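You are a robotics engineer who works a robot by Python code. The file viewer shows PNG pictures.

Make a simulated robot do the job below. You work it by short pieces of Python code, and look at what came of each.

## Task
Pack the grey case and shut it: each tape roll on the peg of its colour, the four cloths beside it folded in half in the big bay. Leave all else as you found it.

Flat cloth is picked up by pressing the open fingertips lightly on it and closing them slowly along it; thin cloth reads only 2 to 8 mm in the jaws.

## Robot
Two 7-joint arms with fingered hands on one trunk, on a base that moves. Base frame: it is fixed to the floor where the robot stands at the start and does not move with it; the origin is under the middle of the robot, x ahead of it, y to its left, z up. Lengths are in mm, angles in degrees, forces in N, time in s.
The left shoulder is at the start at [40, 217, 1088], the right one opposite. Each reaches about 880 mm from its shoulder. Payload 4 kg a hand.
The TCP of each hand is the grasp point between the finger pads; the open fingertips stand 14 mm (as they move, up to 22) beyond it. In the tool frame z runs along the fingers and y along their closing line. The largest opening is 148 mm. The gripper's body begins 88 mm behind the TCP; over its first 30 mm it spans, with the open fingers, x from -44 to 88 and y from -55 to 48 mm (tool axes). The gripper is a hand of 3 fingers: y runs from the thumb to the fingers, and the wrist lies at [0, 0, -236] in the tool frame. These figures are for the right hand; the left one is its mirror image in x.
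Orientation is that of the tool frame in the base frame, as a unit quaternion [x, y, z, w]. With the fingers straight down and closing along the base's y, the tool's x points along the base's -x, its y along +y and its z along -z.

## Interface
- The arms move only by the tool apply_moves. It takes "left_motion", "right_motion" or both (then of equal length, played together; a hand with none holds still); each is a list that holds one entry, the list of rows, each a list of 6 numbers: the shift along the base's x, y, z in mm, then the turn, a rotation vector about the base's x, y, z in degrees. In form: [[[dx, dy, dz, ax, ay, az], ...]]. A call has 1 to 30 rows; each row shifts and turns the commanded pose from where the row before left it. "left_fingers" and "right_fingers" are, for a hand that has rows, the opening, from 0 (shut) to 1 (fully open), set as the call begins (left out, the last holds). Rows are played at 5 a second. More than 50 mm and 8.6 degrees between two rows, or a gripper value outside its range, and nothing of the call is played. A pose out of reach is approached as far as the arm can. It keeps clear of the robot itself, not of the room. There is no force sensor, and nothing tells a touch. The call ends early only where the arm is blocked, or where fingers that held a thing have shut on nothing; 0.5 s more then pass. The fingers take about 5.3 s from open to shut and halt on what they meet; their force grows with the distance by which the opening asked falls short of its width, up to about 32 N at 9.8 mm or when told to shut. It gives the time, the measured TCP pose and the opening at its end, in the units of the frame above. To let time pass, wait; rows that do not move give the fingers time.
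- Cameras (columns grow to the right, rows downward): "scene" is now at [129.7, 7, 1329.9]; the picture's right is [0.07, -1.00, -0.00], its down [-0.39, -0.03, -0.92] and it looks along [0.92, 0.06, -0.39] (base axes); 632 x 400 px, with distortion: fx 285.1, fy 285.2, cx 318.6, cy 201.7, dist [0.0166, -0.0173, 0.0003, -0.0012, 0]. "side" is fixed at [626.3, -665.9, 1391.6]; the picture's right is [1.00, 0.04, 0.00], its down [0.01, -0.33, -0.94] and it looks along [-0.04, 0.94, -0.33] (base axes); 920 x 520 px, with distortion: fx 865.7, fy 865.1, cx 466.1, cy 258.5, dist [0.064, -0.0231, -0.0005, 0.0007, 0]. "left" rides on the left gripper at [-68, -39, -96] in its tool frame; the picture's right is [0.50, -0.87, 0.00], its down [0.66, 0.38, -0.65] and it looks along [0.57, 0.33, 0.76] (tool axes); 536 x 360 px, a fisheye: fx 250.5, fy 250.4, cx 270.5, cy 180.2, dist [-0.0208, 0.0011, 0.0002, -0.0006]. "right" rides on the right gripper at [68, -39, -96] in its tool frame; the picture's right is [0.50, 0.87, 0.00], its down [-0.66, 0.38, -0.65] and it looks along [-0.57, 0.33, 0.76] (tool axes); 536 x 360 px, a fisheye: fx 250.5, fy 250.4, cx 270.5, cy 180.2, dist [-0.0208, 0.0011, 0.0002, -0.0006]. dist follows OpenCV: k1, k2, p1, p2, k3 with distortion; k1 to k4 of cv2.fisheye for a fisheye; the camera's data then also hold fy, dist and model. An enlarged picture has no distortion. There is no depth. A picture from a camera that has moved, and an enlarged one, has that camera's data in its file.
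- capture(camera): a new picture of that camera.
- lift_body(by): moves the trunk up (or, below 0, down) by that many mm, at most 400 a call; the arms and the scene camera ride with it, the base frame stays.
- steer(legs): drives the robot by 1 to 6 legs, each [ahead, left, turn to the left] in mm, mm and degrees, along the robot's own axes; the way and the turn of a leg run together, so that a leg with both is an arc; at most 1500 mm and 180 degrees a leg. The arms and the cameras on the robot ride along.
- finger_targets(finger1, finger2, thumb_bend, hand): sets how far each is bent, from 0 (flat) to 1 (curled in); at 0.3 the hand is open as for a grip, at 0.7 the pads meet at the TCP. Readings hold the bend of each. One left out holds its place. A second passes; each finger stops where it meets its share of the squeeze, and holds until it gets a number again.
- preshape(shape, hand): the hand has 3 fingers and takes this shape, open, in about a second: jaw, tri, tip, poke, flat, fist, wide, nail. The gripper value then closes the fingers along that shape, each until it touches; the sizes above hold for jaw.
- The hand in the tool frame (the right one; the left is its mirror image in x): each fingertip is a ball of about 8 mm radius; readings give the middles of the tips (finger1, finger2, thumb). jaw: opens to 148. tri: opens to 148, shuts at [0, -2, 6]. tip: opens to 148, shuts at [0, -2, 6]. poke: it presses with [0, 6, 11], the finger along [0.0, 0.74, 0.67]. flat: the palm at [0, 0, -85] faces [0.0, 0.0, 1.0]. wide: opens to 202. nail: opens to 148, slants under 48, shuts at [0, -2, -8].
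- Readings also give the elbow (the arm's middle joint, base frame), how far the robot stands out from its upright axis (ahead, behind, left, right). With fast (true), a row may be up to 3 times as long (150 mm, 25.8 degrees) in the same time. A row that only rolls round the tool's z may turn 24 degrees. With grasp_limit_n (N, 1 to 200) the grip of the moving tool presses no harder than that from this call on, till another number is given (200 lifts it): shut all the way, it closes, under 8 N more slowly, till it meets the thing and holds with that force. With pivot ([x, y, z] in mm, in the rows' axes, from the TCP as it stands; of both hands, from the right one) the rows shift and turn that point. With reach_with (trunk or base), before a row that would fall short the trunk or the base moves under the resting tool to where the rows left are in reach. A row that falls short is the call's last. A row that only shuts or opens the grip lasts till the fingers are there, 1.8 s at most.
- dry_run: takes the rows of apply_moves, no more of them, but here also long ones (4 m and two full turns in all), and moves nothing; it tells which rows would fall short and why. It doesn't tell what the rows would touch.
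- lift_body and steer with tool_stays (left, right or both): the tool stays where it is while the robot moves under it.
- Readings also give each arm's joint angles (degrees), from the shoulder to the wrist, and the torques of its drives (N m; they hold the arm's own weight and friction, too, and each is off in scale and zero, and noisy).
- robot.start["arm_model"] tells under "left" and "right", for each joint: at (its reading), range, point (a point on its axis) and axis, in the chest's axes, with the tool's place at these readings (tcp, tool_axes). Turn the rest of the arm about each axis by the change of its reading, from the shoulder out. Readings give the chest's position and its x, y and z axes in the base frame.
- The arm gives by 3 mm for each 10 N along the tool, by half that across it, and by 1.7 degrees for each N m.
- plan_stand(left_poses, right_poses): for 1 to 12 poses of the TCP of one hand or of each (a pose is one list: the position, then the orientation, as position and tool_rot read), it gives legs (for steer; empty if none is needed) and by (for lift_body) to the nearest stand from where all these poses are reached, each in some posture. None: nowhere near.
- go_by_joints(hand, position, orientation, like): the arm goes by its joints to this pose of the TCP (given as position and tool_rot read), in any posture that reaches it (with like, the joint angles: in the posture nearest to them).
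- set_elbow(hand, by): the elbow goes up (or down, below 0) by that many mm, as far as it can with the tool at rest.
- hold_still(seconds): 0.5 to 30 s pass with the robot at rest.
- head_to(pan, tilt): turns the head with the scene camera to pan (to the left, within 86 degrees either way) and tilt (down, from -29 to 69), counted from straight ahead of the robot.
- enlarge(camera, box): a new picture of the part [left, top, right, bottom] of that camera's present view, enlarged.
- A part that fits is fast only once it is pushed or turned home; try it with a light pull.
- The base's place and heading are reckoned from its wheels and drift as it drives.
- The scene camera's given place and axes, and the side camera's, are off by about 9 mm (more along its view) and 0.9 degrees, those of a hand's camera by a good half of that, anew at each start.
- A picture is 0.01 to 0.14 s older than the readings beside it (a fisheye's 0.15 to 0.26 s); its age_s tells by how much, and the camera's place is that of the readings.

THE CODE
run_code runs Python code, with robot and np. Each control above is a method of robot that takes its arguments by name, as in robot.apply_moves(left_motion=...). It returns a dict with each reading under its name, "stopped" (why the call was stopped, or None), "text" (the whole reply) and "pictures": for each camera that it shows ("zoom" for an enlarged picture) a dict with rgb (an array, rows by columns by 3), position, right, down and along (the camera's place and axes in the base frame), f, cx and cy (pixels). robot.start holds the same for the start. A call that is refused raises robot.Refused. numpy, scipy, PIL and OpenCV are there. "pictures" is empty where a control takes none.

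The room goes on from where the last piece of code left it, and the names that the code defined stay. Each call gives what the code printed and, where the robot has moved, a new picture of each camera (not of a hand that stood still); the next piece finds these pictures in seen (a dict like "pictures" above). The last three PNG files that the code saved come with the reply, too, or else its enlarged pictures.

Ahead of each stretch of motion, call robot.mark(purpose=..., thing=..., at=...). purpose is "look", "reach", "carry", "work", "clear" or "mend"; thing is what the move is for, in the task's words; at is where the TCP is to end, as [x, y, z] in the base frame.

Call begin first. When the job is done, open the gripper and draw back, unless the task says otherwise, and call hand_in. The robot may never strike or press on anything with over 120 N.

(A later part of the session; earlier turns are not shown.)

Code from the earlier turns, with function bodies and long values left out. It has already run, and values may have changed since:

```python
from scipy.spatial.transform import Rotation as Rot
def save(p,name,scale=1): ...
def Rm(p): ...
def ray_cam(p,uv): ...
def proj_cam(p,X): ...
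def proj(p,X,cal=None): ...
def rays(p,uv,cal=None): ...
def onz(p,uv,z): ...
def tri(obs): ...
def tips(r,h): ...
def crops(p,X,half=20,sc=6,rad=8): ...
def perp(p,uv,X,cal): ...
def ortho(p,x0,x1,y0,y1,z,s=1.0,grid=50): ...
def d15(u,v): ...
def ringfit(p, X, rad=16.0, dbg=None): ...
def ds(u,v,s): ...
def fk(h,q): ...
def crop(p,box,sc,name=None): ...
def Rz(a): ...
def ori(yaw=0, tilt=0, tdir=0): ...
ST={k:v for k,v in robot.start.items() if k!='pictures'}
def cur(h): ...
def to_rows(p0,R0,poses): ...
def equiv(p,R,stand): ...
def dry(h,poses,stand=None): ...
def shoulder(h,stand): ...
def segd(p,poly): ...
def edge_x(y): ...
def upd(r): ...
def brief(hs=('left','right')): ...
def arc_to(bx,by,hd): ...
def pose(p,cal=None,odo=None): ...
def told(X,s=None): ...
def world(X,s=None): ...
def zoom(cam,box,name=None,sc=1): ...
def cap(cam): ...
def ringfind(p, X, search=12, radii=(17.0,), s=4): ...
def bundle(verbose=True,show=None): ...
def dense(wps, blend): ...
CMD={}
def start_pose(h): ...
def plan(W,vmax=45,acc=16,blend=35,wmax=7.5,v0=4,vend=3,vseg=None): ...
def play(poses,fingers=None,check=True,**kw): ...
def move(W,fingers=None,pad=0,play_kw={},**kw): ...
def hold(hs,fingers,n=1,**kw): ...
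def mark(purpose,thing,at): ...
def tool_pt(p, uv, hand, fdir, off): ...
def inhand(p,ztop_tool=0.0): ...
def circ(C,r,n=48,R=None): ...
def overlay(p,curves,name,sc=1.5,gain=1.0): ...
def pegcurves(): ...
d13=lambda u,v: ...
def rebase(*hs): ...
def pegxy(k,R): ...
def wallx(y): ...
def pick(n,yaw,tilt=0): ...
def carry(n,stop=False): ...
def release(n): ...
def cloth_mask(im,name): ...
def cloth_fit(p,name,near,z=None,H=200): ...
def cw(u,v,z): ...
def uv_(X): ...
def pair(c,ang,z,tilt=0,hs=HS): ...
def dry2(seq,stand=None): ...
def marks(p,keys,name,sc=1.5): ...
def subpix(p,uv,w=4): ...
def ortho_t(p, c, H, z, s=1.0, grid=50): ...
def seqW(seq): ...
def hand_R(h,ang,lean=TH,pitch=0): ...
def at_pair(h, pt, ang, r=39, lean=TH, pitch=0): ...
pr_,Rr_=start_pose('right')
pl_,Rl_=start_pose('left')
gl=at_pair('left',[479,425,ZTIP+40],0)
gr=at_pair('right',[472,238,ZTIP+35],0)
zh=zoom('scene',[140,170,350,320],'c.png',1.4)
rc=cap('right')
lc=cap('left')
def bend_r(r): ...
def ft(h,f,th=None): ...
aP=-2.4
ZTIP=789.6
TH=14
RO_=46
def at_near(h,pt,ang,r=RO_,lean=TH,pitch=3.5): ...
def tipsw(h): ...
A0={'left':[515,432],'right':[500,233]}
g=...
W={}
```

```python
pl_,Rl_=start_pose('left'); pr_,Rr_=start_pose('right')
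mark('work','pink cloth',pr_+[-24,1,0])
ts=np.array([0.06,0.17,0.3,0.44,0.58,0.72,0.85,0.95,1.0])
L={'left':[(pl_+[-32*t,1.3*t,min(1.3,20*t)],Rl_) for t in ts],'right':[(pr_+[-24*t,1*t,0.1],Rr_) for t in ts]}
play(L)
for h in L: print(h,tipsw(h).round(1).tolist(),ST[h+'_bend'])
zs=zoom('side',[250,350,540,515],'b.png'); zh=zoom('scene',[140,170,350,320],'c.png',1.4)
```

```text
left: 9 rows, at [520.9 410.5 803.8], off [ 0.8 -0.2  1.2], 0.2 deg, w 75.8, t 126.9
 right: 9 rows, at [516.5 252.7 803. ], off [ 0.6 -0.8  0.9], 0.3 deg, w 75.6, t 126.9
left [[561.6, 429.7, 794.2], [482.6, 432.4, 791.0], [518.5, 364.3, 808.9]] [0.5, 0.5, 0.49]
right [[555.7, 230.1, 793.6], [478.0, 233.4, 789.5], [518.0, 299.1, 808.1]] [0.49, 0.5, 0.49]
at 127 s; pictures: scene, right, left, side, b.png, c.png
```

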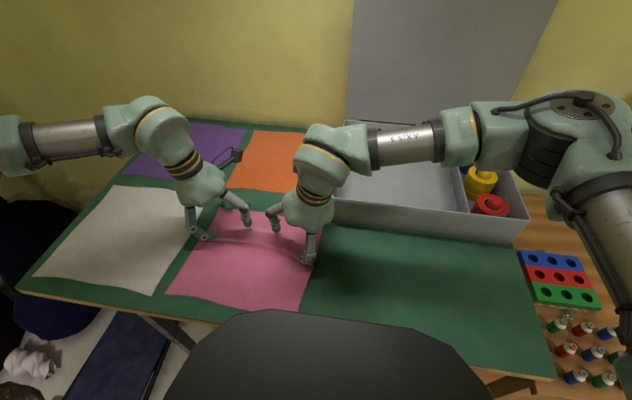

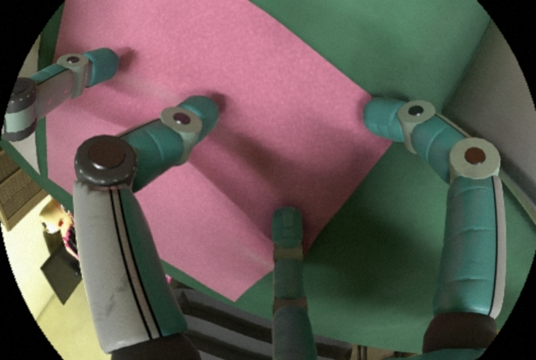

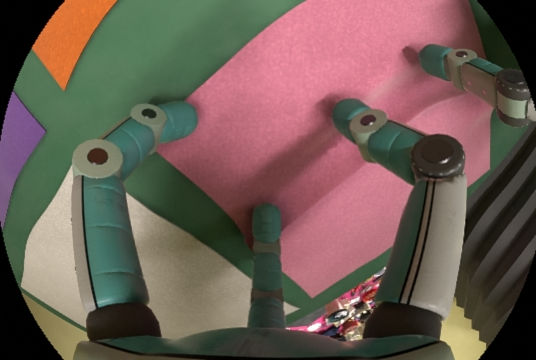

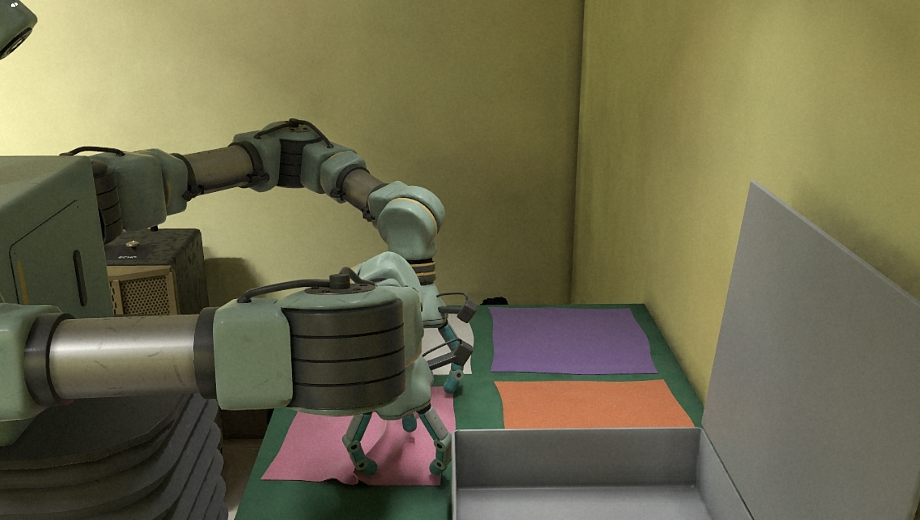

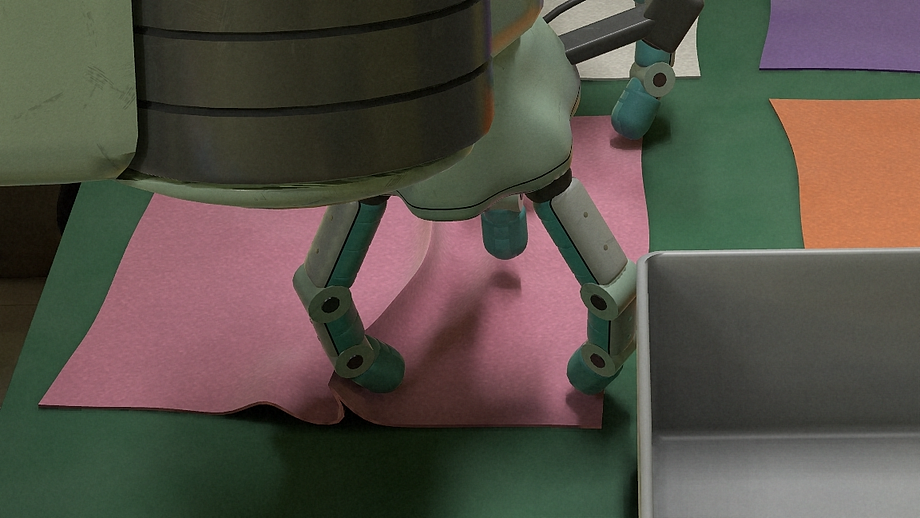

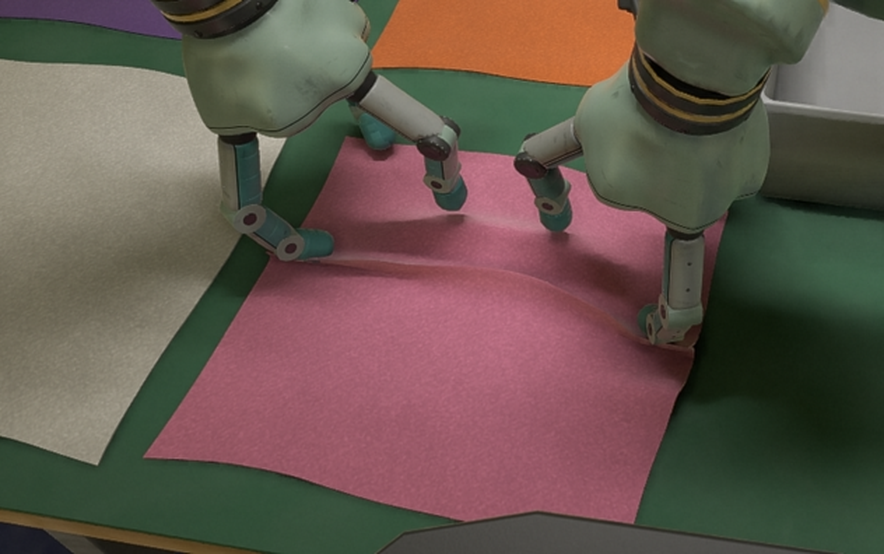

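```python
pl_,Rl_=start_pose('left'); pr_,Rr_=start_pose('right')
gl=at_pair('left',[463,443,ZTIP+32],aP,RO_,TH); gr=at_pair('right',[459,222,ZTIP+32],aP,RO_,TH)
mark('reach','pink cloth',gr[0])
move({'left':[(pl_+[5,0,30],Rl_),gl],'right':[(pr_+[5,0,30],Rr_),gr]},vmax=25,blend=14)
zs=zoom('side',[250,350,540,515],'b.png'); zh=zoom('scene',[140,170,350,320],'c.png',1.4); zl=zoom('left',[90,0,420,280],'a.png',1.4); zr=zoom('right',[130,0,460,280])
```

```text
left: 5 rows, at [462.3 422.5 832.4], off [ 0.2  0.3 -0.6], 0.2 deg, w 76.1, t 128.5
 right: 5 rows, at [460.3 242.3 833.3], off [ 0.4 -0.5  0.3], 0.2 deg, w 76.1, t 128.5
at 129 s; pictures: scene, right, left, side, b.png, c.png, a.png
```

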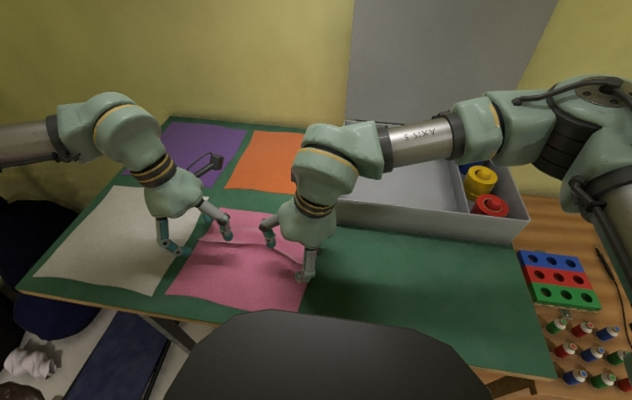

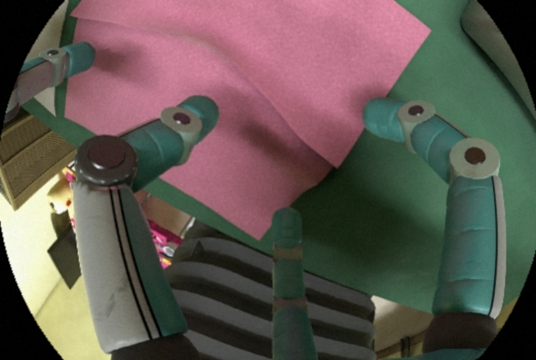

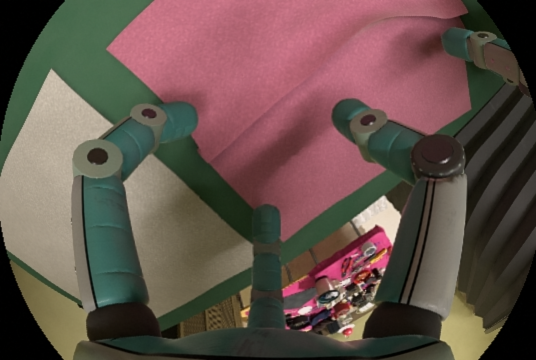

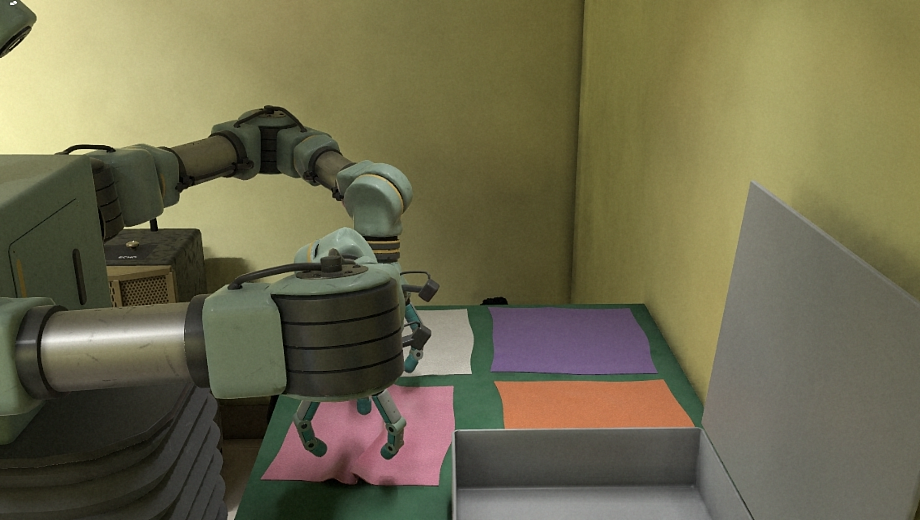

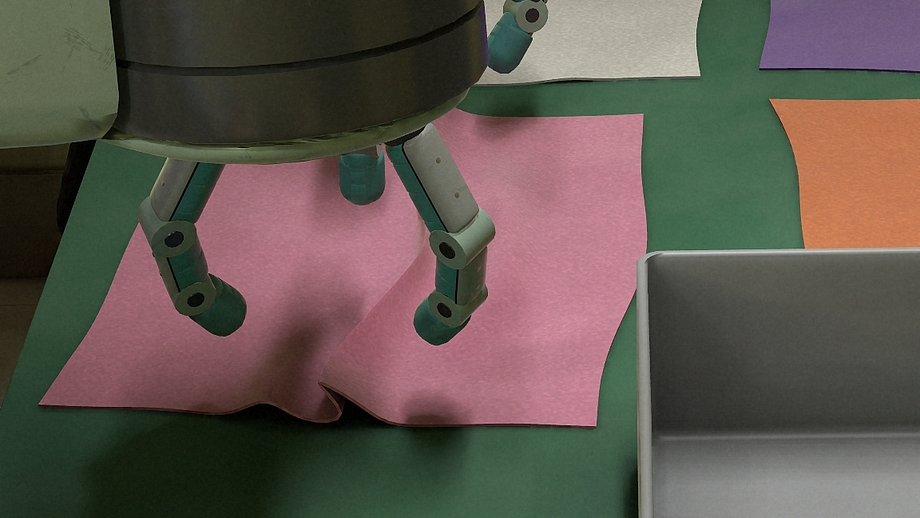

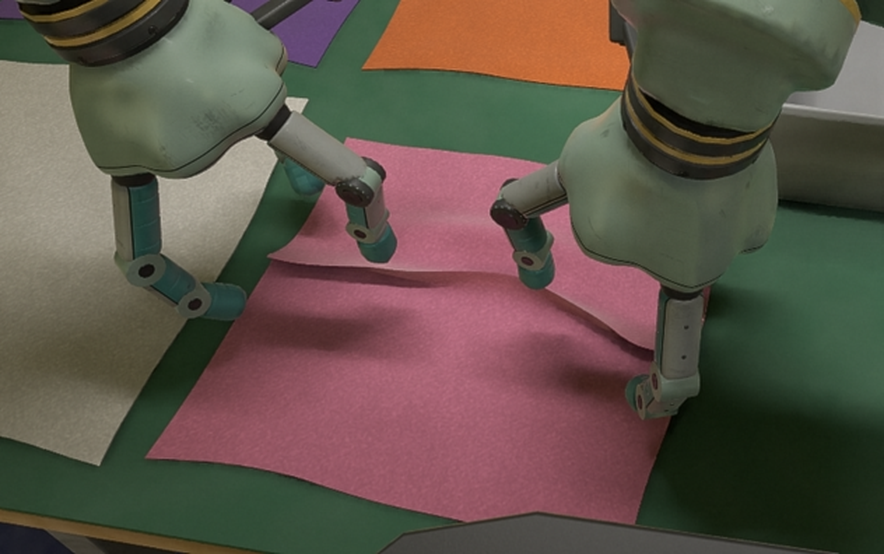

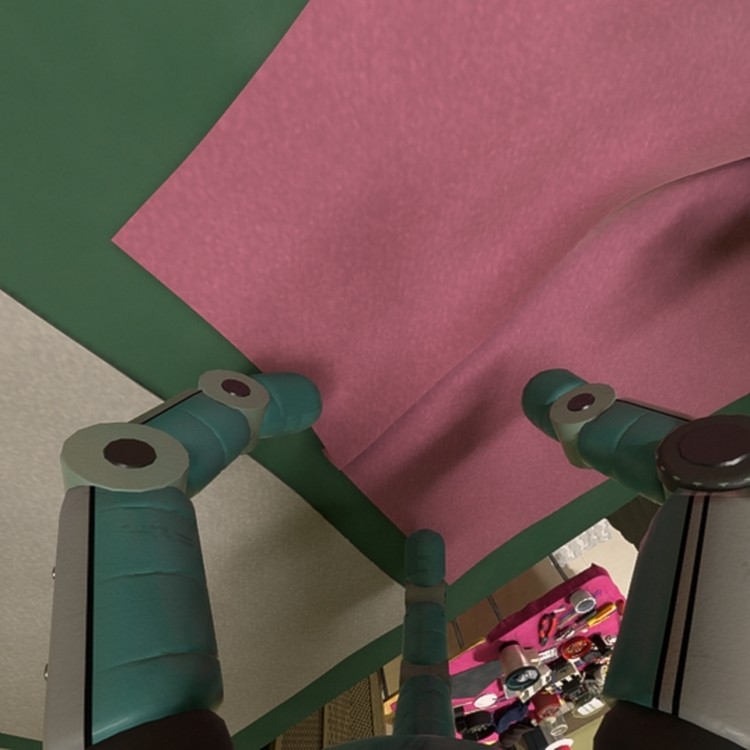

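```python
rc=cap('right'); lc=cap('left')
def T_(obs): X,e=tri(obs); return told(X).round(1),np.round(e,1)
d14=lambda u,v: ds(u,v,1.4)
print('crest R',T_([(zs,(320,382)),(rc,(335,168))]))
print('crest L',T_([(zl,d14(340,471)),(zh,d14(268,256))]))
for nm,p,uv in [('nr',rc,(263,239)),('fr',rc,(431,31)),('nr',zs,(39,405)),('fr',zs,(596,426)),('fl',zs,(644,114)),('fl',zl,d14(111,239)),('fl',zh,d14(347,138)),('nl',zh,d14(145,458)),('nl',zl,d14(450,585))]:
    print(nm,p['cam'],told(onz(p,uv,782)).round(1))
zs2=zoom('side',[305,450,405,500],'b.png'); zl2=zoom('left',[170,120,250,200],'a.png',1.2); zh2=zoom('scene',[180,225,240,265],'c.png',1.4)
```

```text
crest R (array([456.7, 212.3, 799.5]), array([2.6, 2.6]))
crest L (array([465.8, 453.4, 800. ]), array([1.7, 1.7]))
nr right [349.  214.5 782. ]
fr right [558. 209. 782.]
nr side [349.6 218.7 782. ]
fr side [563.4 210.1 782. ]
fl side [573.3 457.1 782. ]
fl left [564.5 459.5 782. ]
fl scene [568.6 457.3 782. ]
nl scene [352.  464.2 782. ]
nl left [349.3 465.  782. ]
at 129 s; pictures: b.png, a.png, c.png
```

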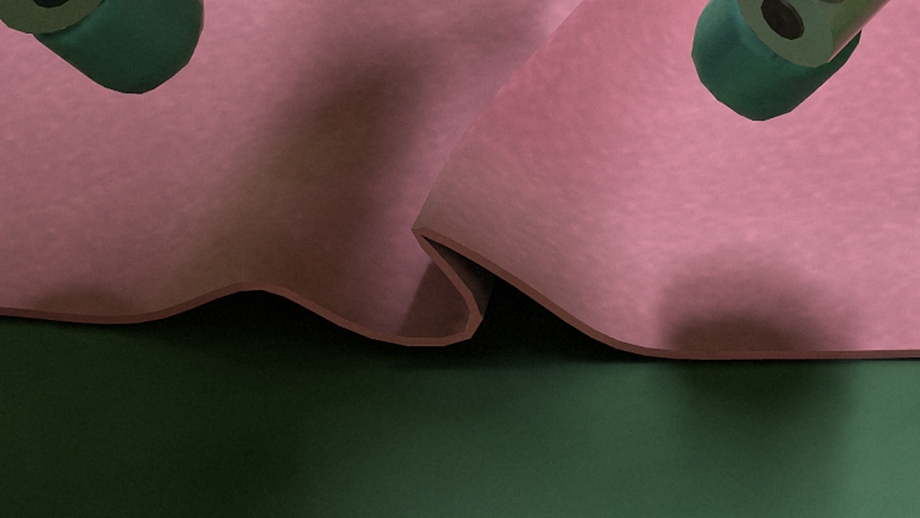

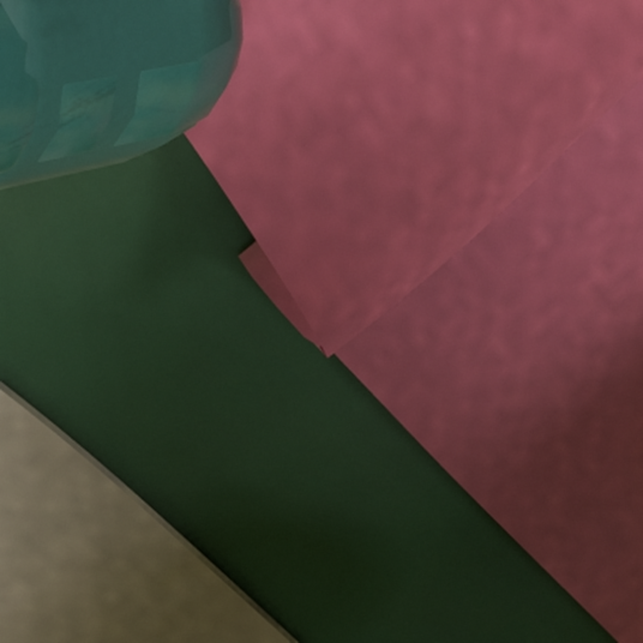

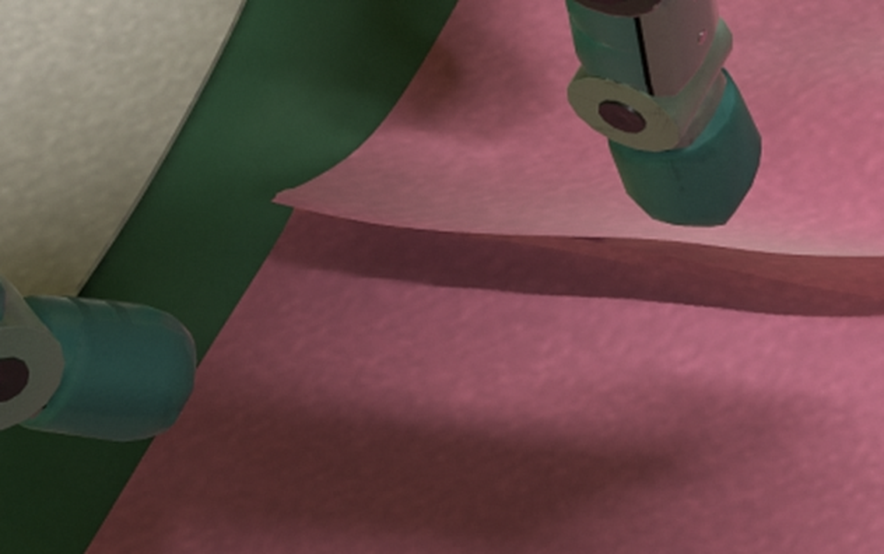

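```python
ZC={'left':790.9,'right':789.6}
def at_far(h,pt,ang,r=RO_,lean=TH,pitch=-9):
    R=hand_R(h,ang,lean,pitch); s=-1 if h=='left' else 1
    return np.array(pt,float)-R.apply([s*0.866*r,0.5*r,6]),R
HS_=('left','right')
rebase(*HS_)
F0={'left':[549,428],'right':[545,262]}
G={h:at_far(h,F0[h]+[ZC[h]-1.0],aP) for h in HS_}
mark('mend','pink cloth',G['right'][0]+[34,0,0])
move({h:[(G[h][0]+[0,0,24],G[h][1]),(G[h][0]+[0,0,6],G[h][1]),G[h]] for h in HS_},vseg=[25,14,4],blend=[12,0])
for h in HS_: print(h,tipsw(h).round(1).tolist())
```

```text
left: 7 rows, at [510.7 408.1 807.3], off [ 0.1 -0.6 -0.1], 0.2 deg, w 76.1, t 130.5
 right: 7 rows, at [508.9 284.1 807.2], off [ 0.6 -0.3  1.1], 0.2 deg, w 75.8, t 130.5
left [[548.4, 427.4, 789.5], [470.5, 430.0, 803.1], [509.4, 361.9, 812.4]]
right [[544.1, 261.5, 790.3], [467.6, 265.5, 802.7], [511.5, 330.5, 812.2]]
at 131 s; pictures: scene, right, left, side
```

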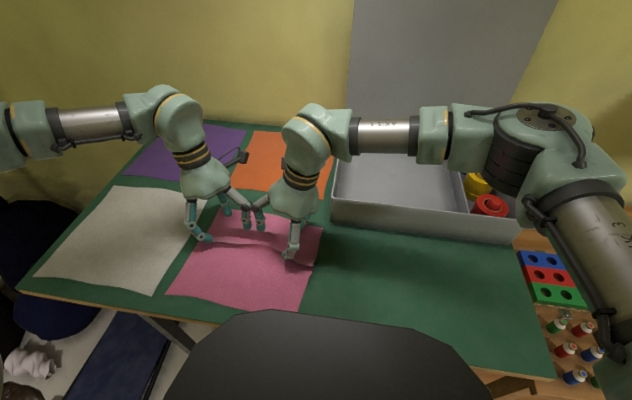

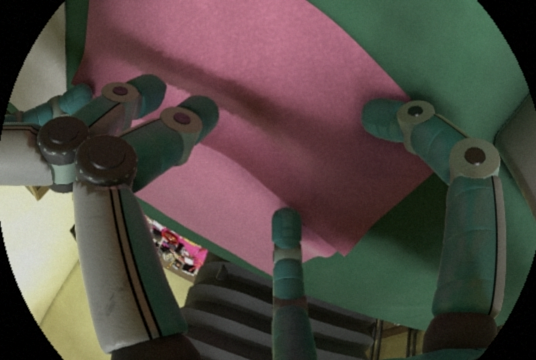

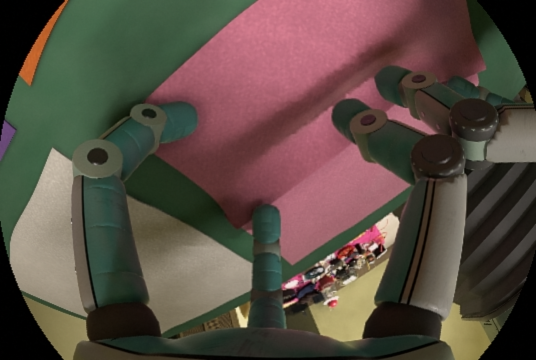

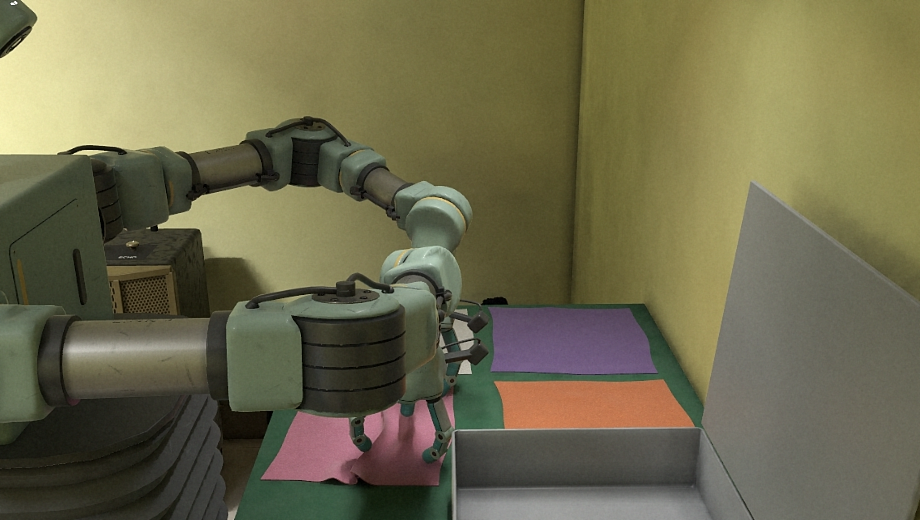

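```python
pl_,Rl_=start_pose('left'); pr_,Rr_=start_pose('right')
ts=np.array([0.0,0.06,0.18,0.32,0.47,0.62,0.77,0.91,1.0])
L={'left':[(pl_+[37*t,1*t,-1.3],Rl_) for t in ts],'right':[(pr_+[43*t,0,0],Rr_) for t in ts]}
L['left'][0]=(pl_+[0,0,-1.3],Rl_)
play(L)
for h in HS_: print(h,tipsw(h).round(1).tolist())
zs=zoom('side',[250,350,540,515],'b.png'); zh=zoom('scene',[140,170,350,320],'c.png',1.4)
```

```text
left: 9 rows, at [547.2 409.2 807.1], off [-0.4 -0.5  1. ], 0.3 deg, w 76.1, t 132.9
 right: 9 rows, at [550.4 284.8 807. ], off [-0.9  0.4  0.9], 0.3 deg, w 76.0, t 132.9
left [[584.9, 428.5, 789.3], [507.0, 431.2, 802.9], [545.9, 363.0, 812.1]]
right [[587.2, 262.0, 790.2], [506.8, 265.5, 802.9], [553.1, 331.1, 812.0]]
at 133 s; pictures: scene, right, left, side, b.png, c.png
```

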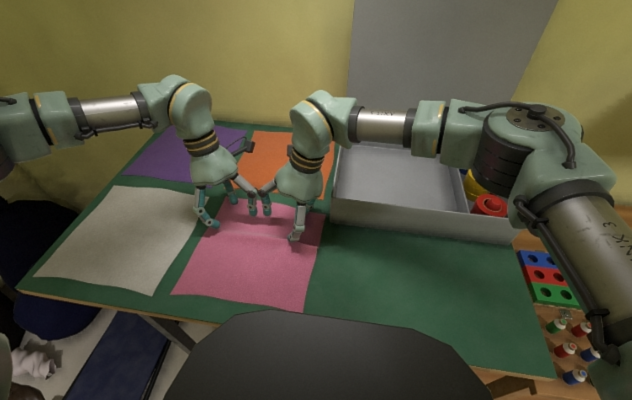

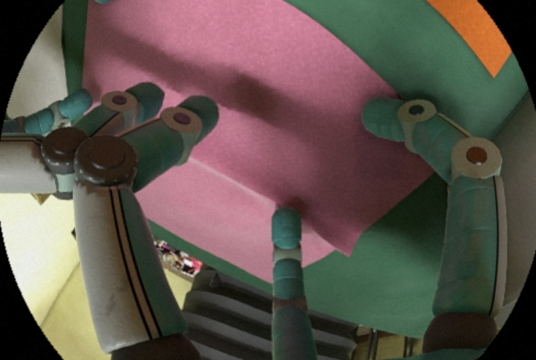

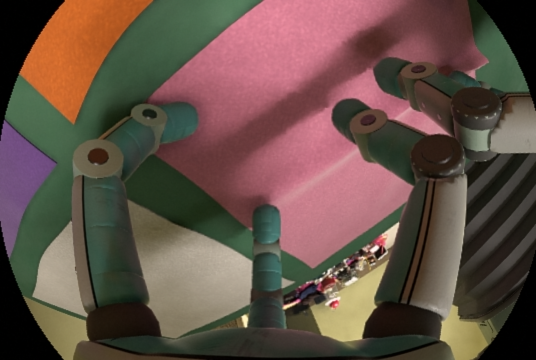

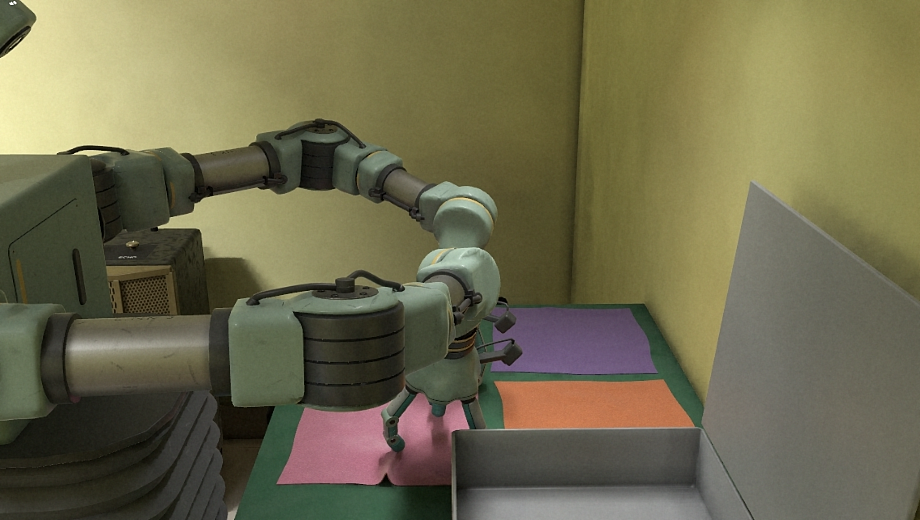

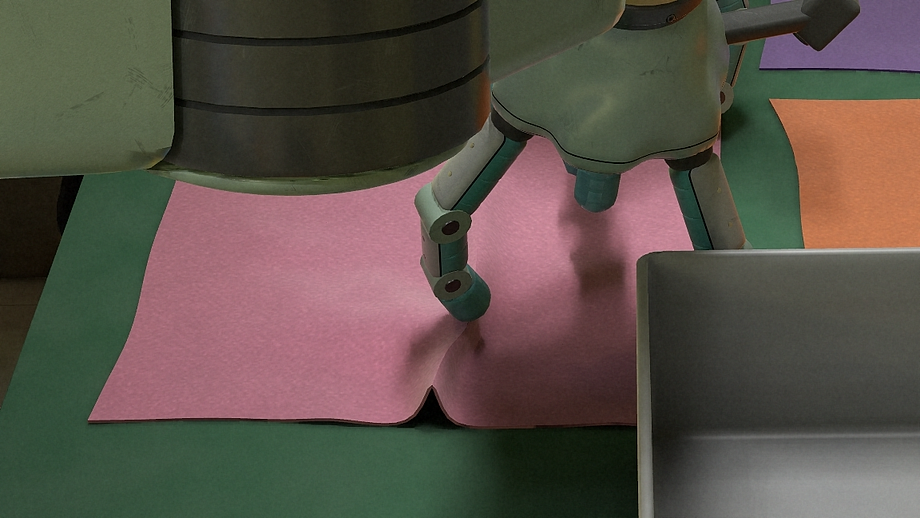

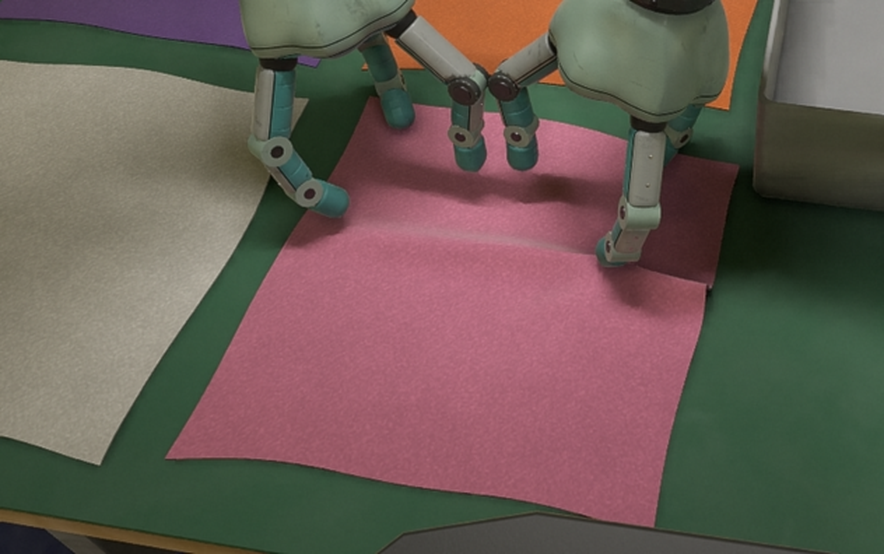

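```python
rc=cap('right'); lc=cap('left')
print('tent',T_([(zs,(431,387)),(zh,d14(706,283))]), T_([(zs,(431,387)),(rc,(348,255))]))
for nm,p,uv in [('nr',zs,(89,422)),('nr',zh,d14(654,527)),('fr',zh,d14(739,166)),('fl',zh,d14(373,97)),('nl',zh,d14(165,458)),('nl',lc,(294,282))]:
    print(nm,p['cam'],told(onz(p,uv,782)).round(1))
zs2=zoom('side',[340,455,440,505],'b.png')
save(np.hstack([ortho_t(p,(490,335),150,782,1.4) for p in (rc,lc,zh)]),'a.png')
```

```text
tent (array([501.2, 210.6, 797.9]), array([0., 0.])) (array([500.5, 211.3, 798.2]), array([0.9, 0.9]))
nr side [371.2 208.1 782. ]
nr scene [371.9 207.8 782. ]
fr scene [598.7 210.9 782. ]
fl scene [604.9 456.  782. ]
nl scene [353.8 454.5 782. ]
nl left [347.1 484.3 782. ]
at 133 s; pictures: b.png, a.png
```

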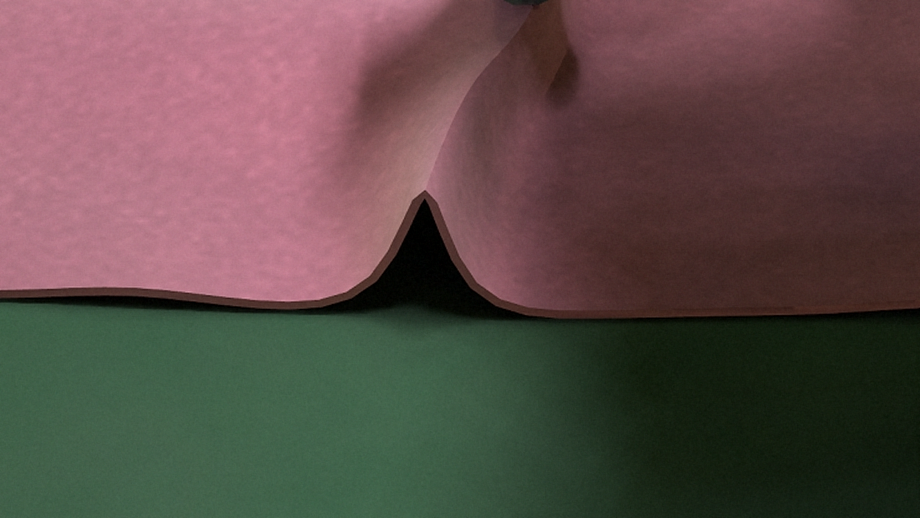

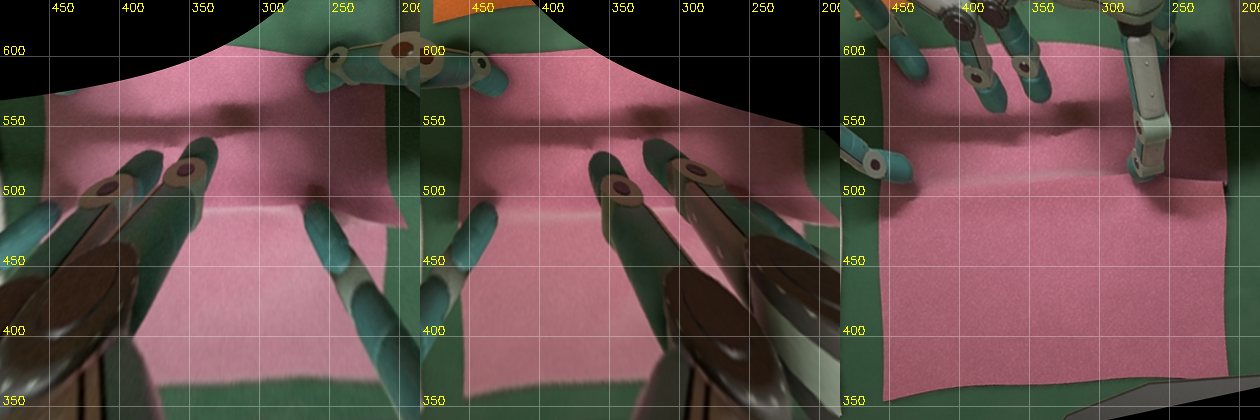

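```python
aP=1.5
ZN={'left':790.8,'right':789.6}
A0={'left':[503,430],'right':[505,243]}; PUSH={'left':34,'right':20}
G={h:at_near(h,A0[h]+[ZN[h]-1.1],aP) for h in HS_}
mark('mend','pink cloth',G['right'][0]+[-20,0,0])
W={}
for h in HS_:
    p0,R0=start_pose(h); W[h]=[(p0+[0,0,26],R0),(G[h][0]+[2,0,28],G[h][1]),(G[h][0]+[0,0,6],G[h][1]),G[h]]
move(W,vseg=[25,25,12,4],blend=[12,10,0])
for h in HS_: print(h,tipsw(h).round(1).tolist())
zs=zoom('side',[300,400,480,510],'b.png')
```

```text
left: 9 rows, at [542.2 409.4 804.1], off [-0.4 -0.8  0.6], 0.2 deg, w 76.7, t 135.2
 right: 9 rows, at [543.1 265.  803.4], off [-0.4  0.1  1.1], 0.4 deg, w 76.1, t 135.2
left [[581.5, 431.2, 794.3], [502.5, 428.7, 791.3], [542.9, 363.2, 809.3]]
right [[584.1, 244.8, 795.1], [504.6, 243.2, 790.0], [541.6, 311.4, 808.5]]
at 135 s; pictures: scene, right, left, side, b.png
```

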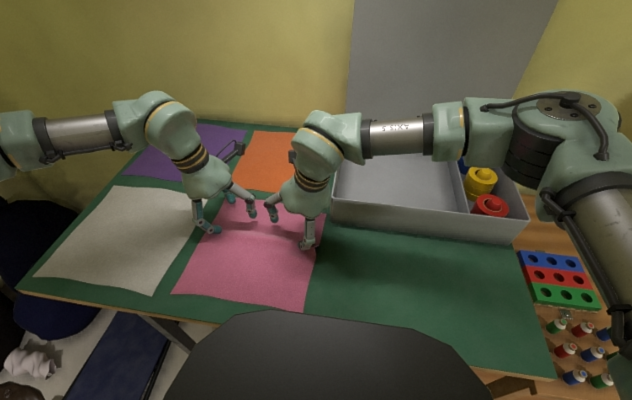

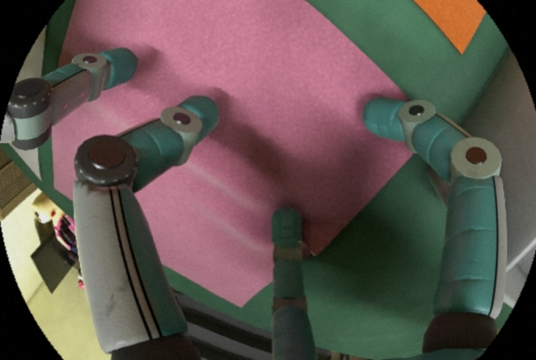

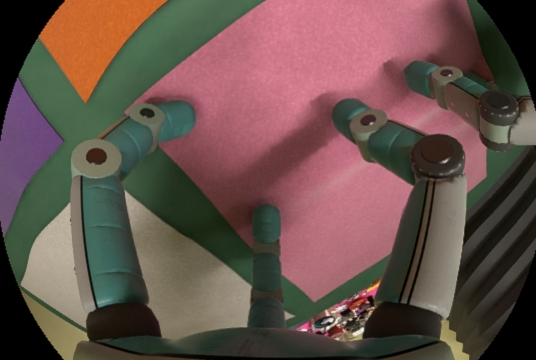

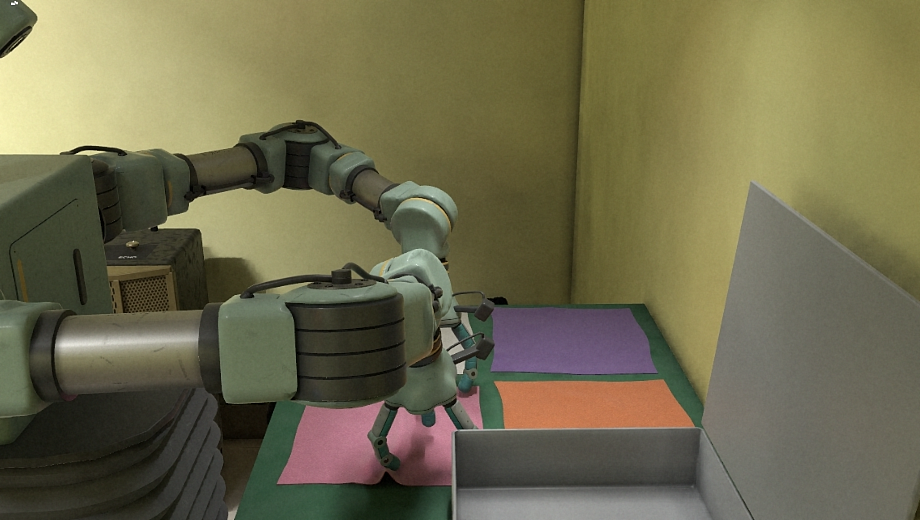

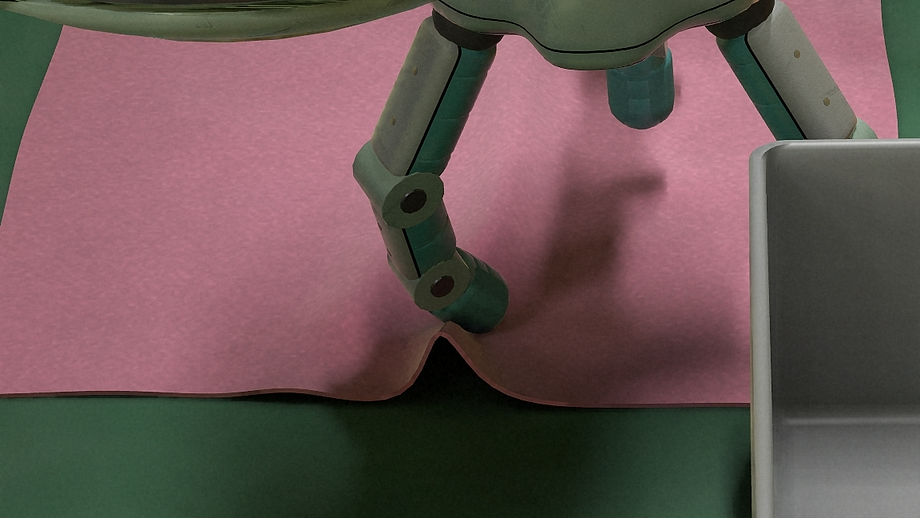

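```python
def push(d):
    ts=np.array([0.06,0.17,0.3,0.44,0.58,0.72,0.85,0.95,1.0]); e=Rz(aP).apply([-1,0,0])
    play({h:[(start_pose(h)[0]+e*d[h]*t,start_pose(h)[1]) for t in ts] for h in HS_})
    for h in HS_: print(h,tipsw(h).round(1).tolist())
def near_tip(h): T=tipsw(h)[:2]; return T[np.argmin(T[:,0])]
def hop(ys,z=30):
    W={}
    for h in HS_:
        p0,R0=start_pose(h); g=at_pair(h,[near_tip(h)[0]-15,ys[h],ZTIP+z],aP,RO_,TH); W[h]=[(p0+[5,0,z-2],R0),g]
    mark('reach',CLOTH+' cloth',W['right'][-1][0]); move(W,vmax=25,blend=14)
CLOTH='pink'
mark('work','pink cloth',start_pose('right')[0]+[-26,0,0])
push({'left':34,'right':26})
hop({'left':441,'right':225})
zs=zoom('side',[300,410,460,505],'b.png'); zh=zoom('scene',[140,170,350,320],'c.png',1.4); rc=cap('right'); lc=cap('left')
save(np.hstack([ortho_t(p,(470,335),150,782,1.4) for p in (rc,lc,zh)]),'a.png')
```

```text
left: 9 rows, at [508.6 409.  803.5], off [-0.  -0.3  0. ], 0.2 deg, w 76.3, t 137.5
 right: 9 rows, at [517.4 264.2 803. ], off [-0.1 -0.   0.7], 0.5 deg, w 75.8, t 137.5
left [[547.9, 430.8, 793.7], [469.7, 428.6, 789.7], [509.3, 362.8, 808.7]]
right [[558.4, 244.0, 794.6], [478.9, 242.4, 789.7], [515.9, 310.6, 808.1]]
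 left: 5 rows, at [455.1 419.8 831. ], off [-0.2 -0.3  0. ], 0.4 deg, w 76.5, t 139.1
 right: 5 rows, at [463.4 245.7 830.9], off [ 0.1 -0.2 -0.1], 0.5 deg, w 76.0, t 139.1
at 139 s; pictures: scene, right, left, side, b.png, c.png, a.png
```

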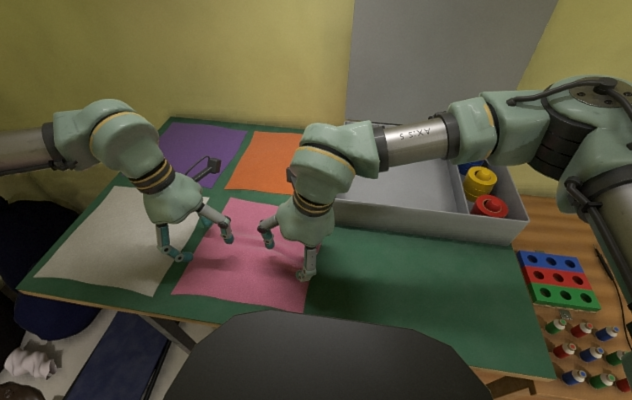

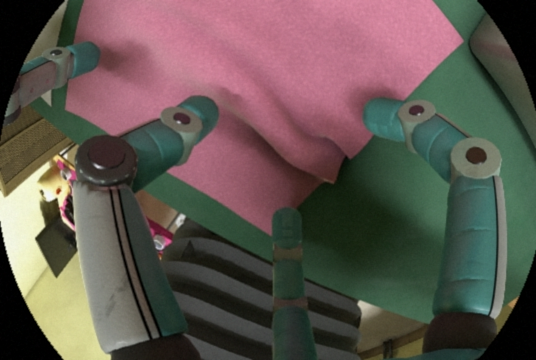

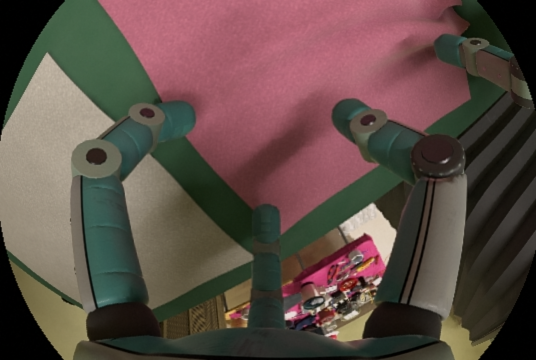

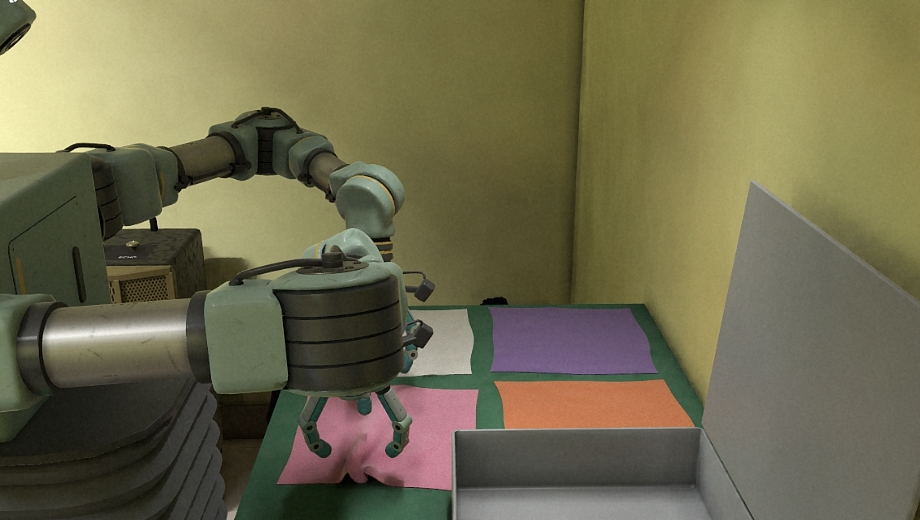

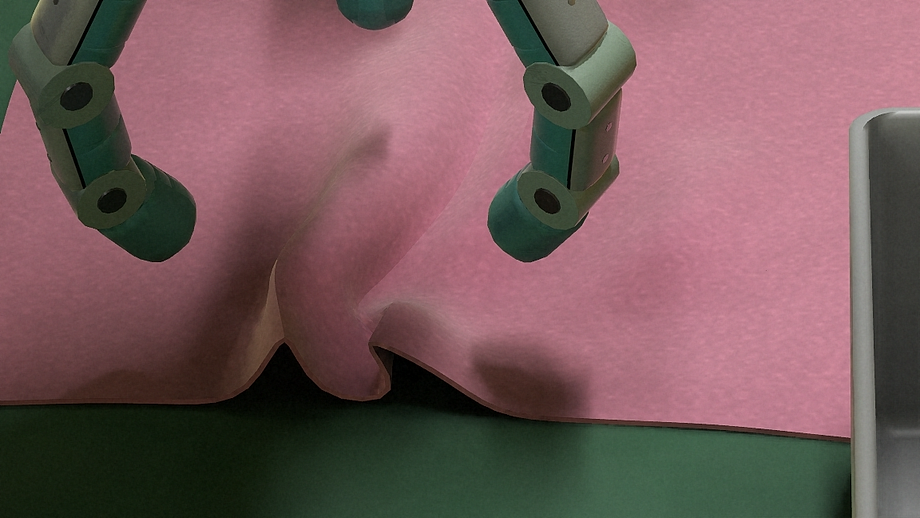

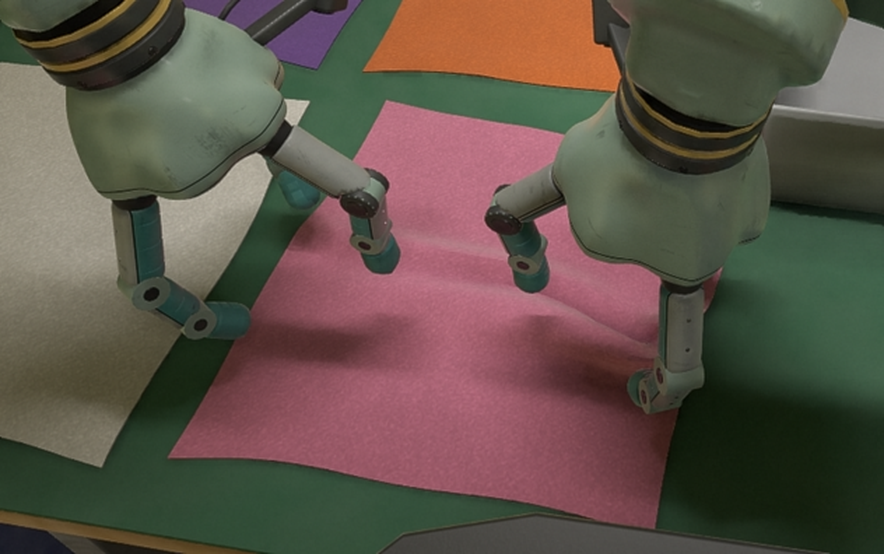

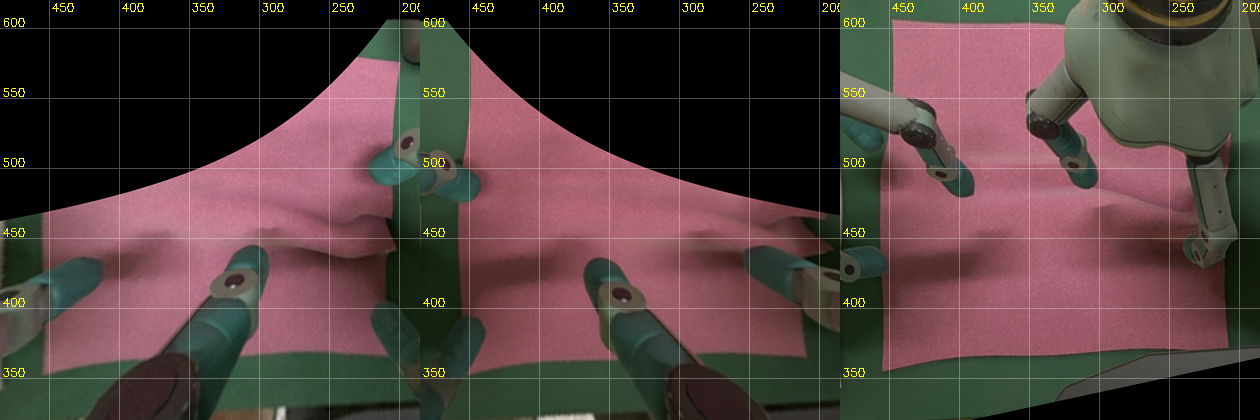

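```python
ZN={'left':789.8,'right':789.4}
gl=at_far('left',[532,436,ZN['left']-1.4],aP,pitch=-3)
gr=at_pair('right',[476,222,ZN['right']+2.0],aP,RO_,TH)
mark('work','pink cloth',gl[0]+[-34,0,0])
pr_,Rr_=start_pose('right')
move({'left':[(gl[0]+[0,0,24],gl[1]),(gl[0]+[0,0,6],gl[1]),gl],'right':[(gr[0]+[0,0,25],gr[1]),(gr[0]+[0,0,6],gr[1]),gr]},vseg=[25,12,4],blend=[12,0])
for h in HS_: print(h,tipsw(h).round(1).tolist())
ts=np.array([0.06,0.17,0.3,0.44,0.58,0.72,0.85,0.95,1.0]); p0,R0=start_pose('left')
play({'left':[(p0+[-34*t,0,0],R0) for t in ts]})
print(tipsw('left').round(1).tolist(),ST['left_fingertips'])
zs=zoom('side',[300,410,460,505],'b.png'); zh=zoom('scene',[140,170,350,320],'c.png',1.4); zl=zoom('left',[90,0,420,280],'a.png',1.4)
```

```text
left: 6 rows, at [494.3 414.  803.2], off [ 0.9 -0.1  1.3], 0.3 deg, w 76.1, t 140.6
 right: 6 rows, at [474.8 243.2 802.8], off [-0.7  0.3  0. ], 0.1 deg, w 76.0, t 140.6
left [[532.3, 435.8, 789.1], [453.4, 434.7, 794.1], [495.5, 367.8, 808.2]]
right [[515.3, 223.1, 792.2], [435.7, 221.4, 791.6], [473.5, 289.6, 808.0]]
 left: 9 rows, at [459.8 413.7 803.1], off [ 0.4 -0.4  1.2], 0.4 deg, w 75.6, t 142.8
[[497.5, 435.3, 789.9], [418.9, 434.5, 794.0], [460.9, 367.5, 808.1]] [[-38.8, 22.8, 5.9], [39.9, 23.7, 5.8], [0.2, -46.1, 6.1]]
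at 143 s; pictures: scene, right, left, side, b.png, c.png, a.png
```

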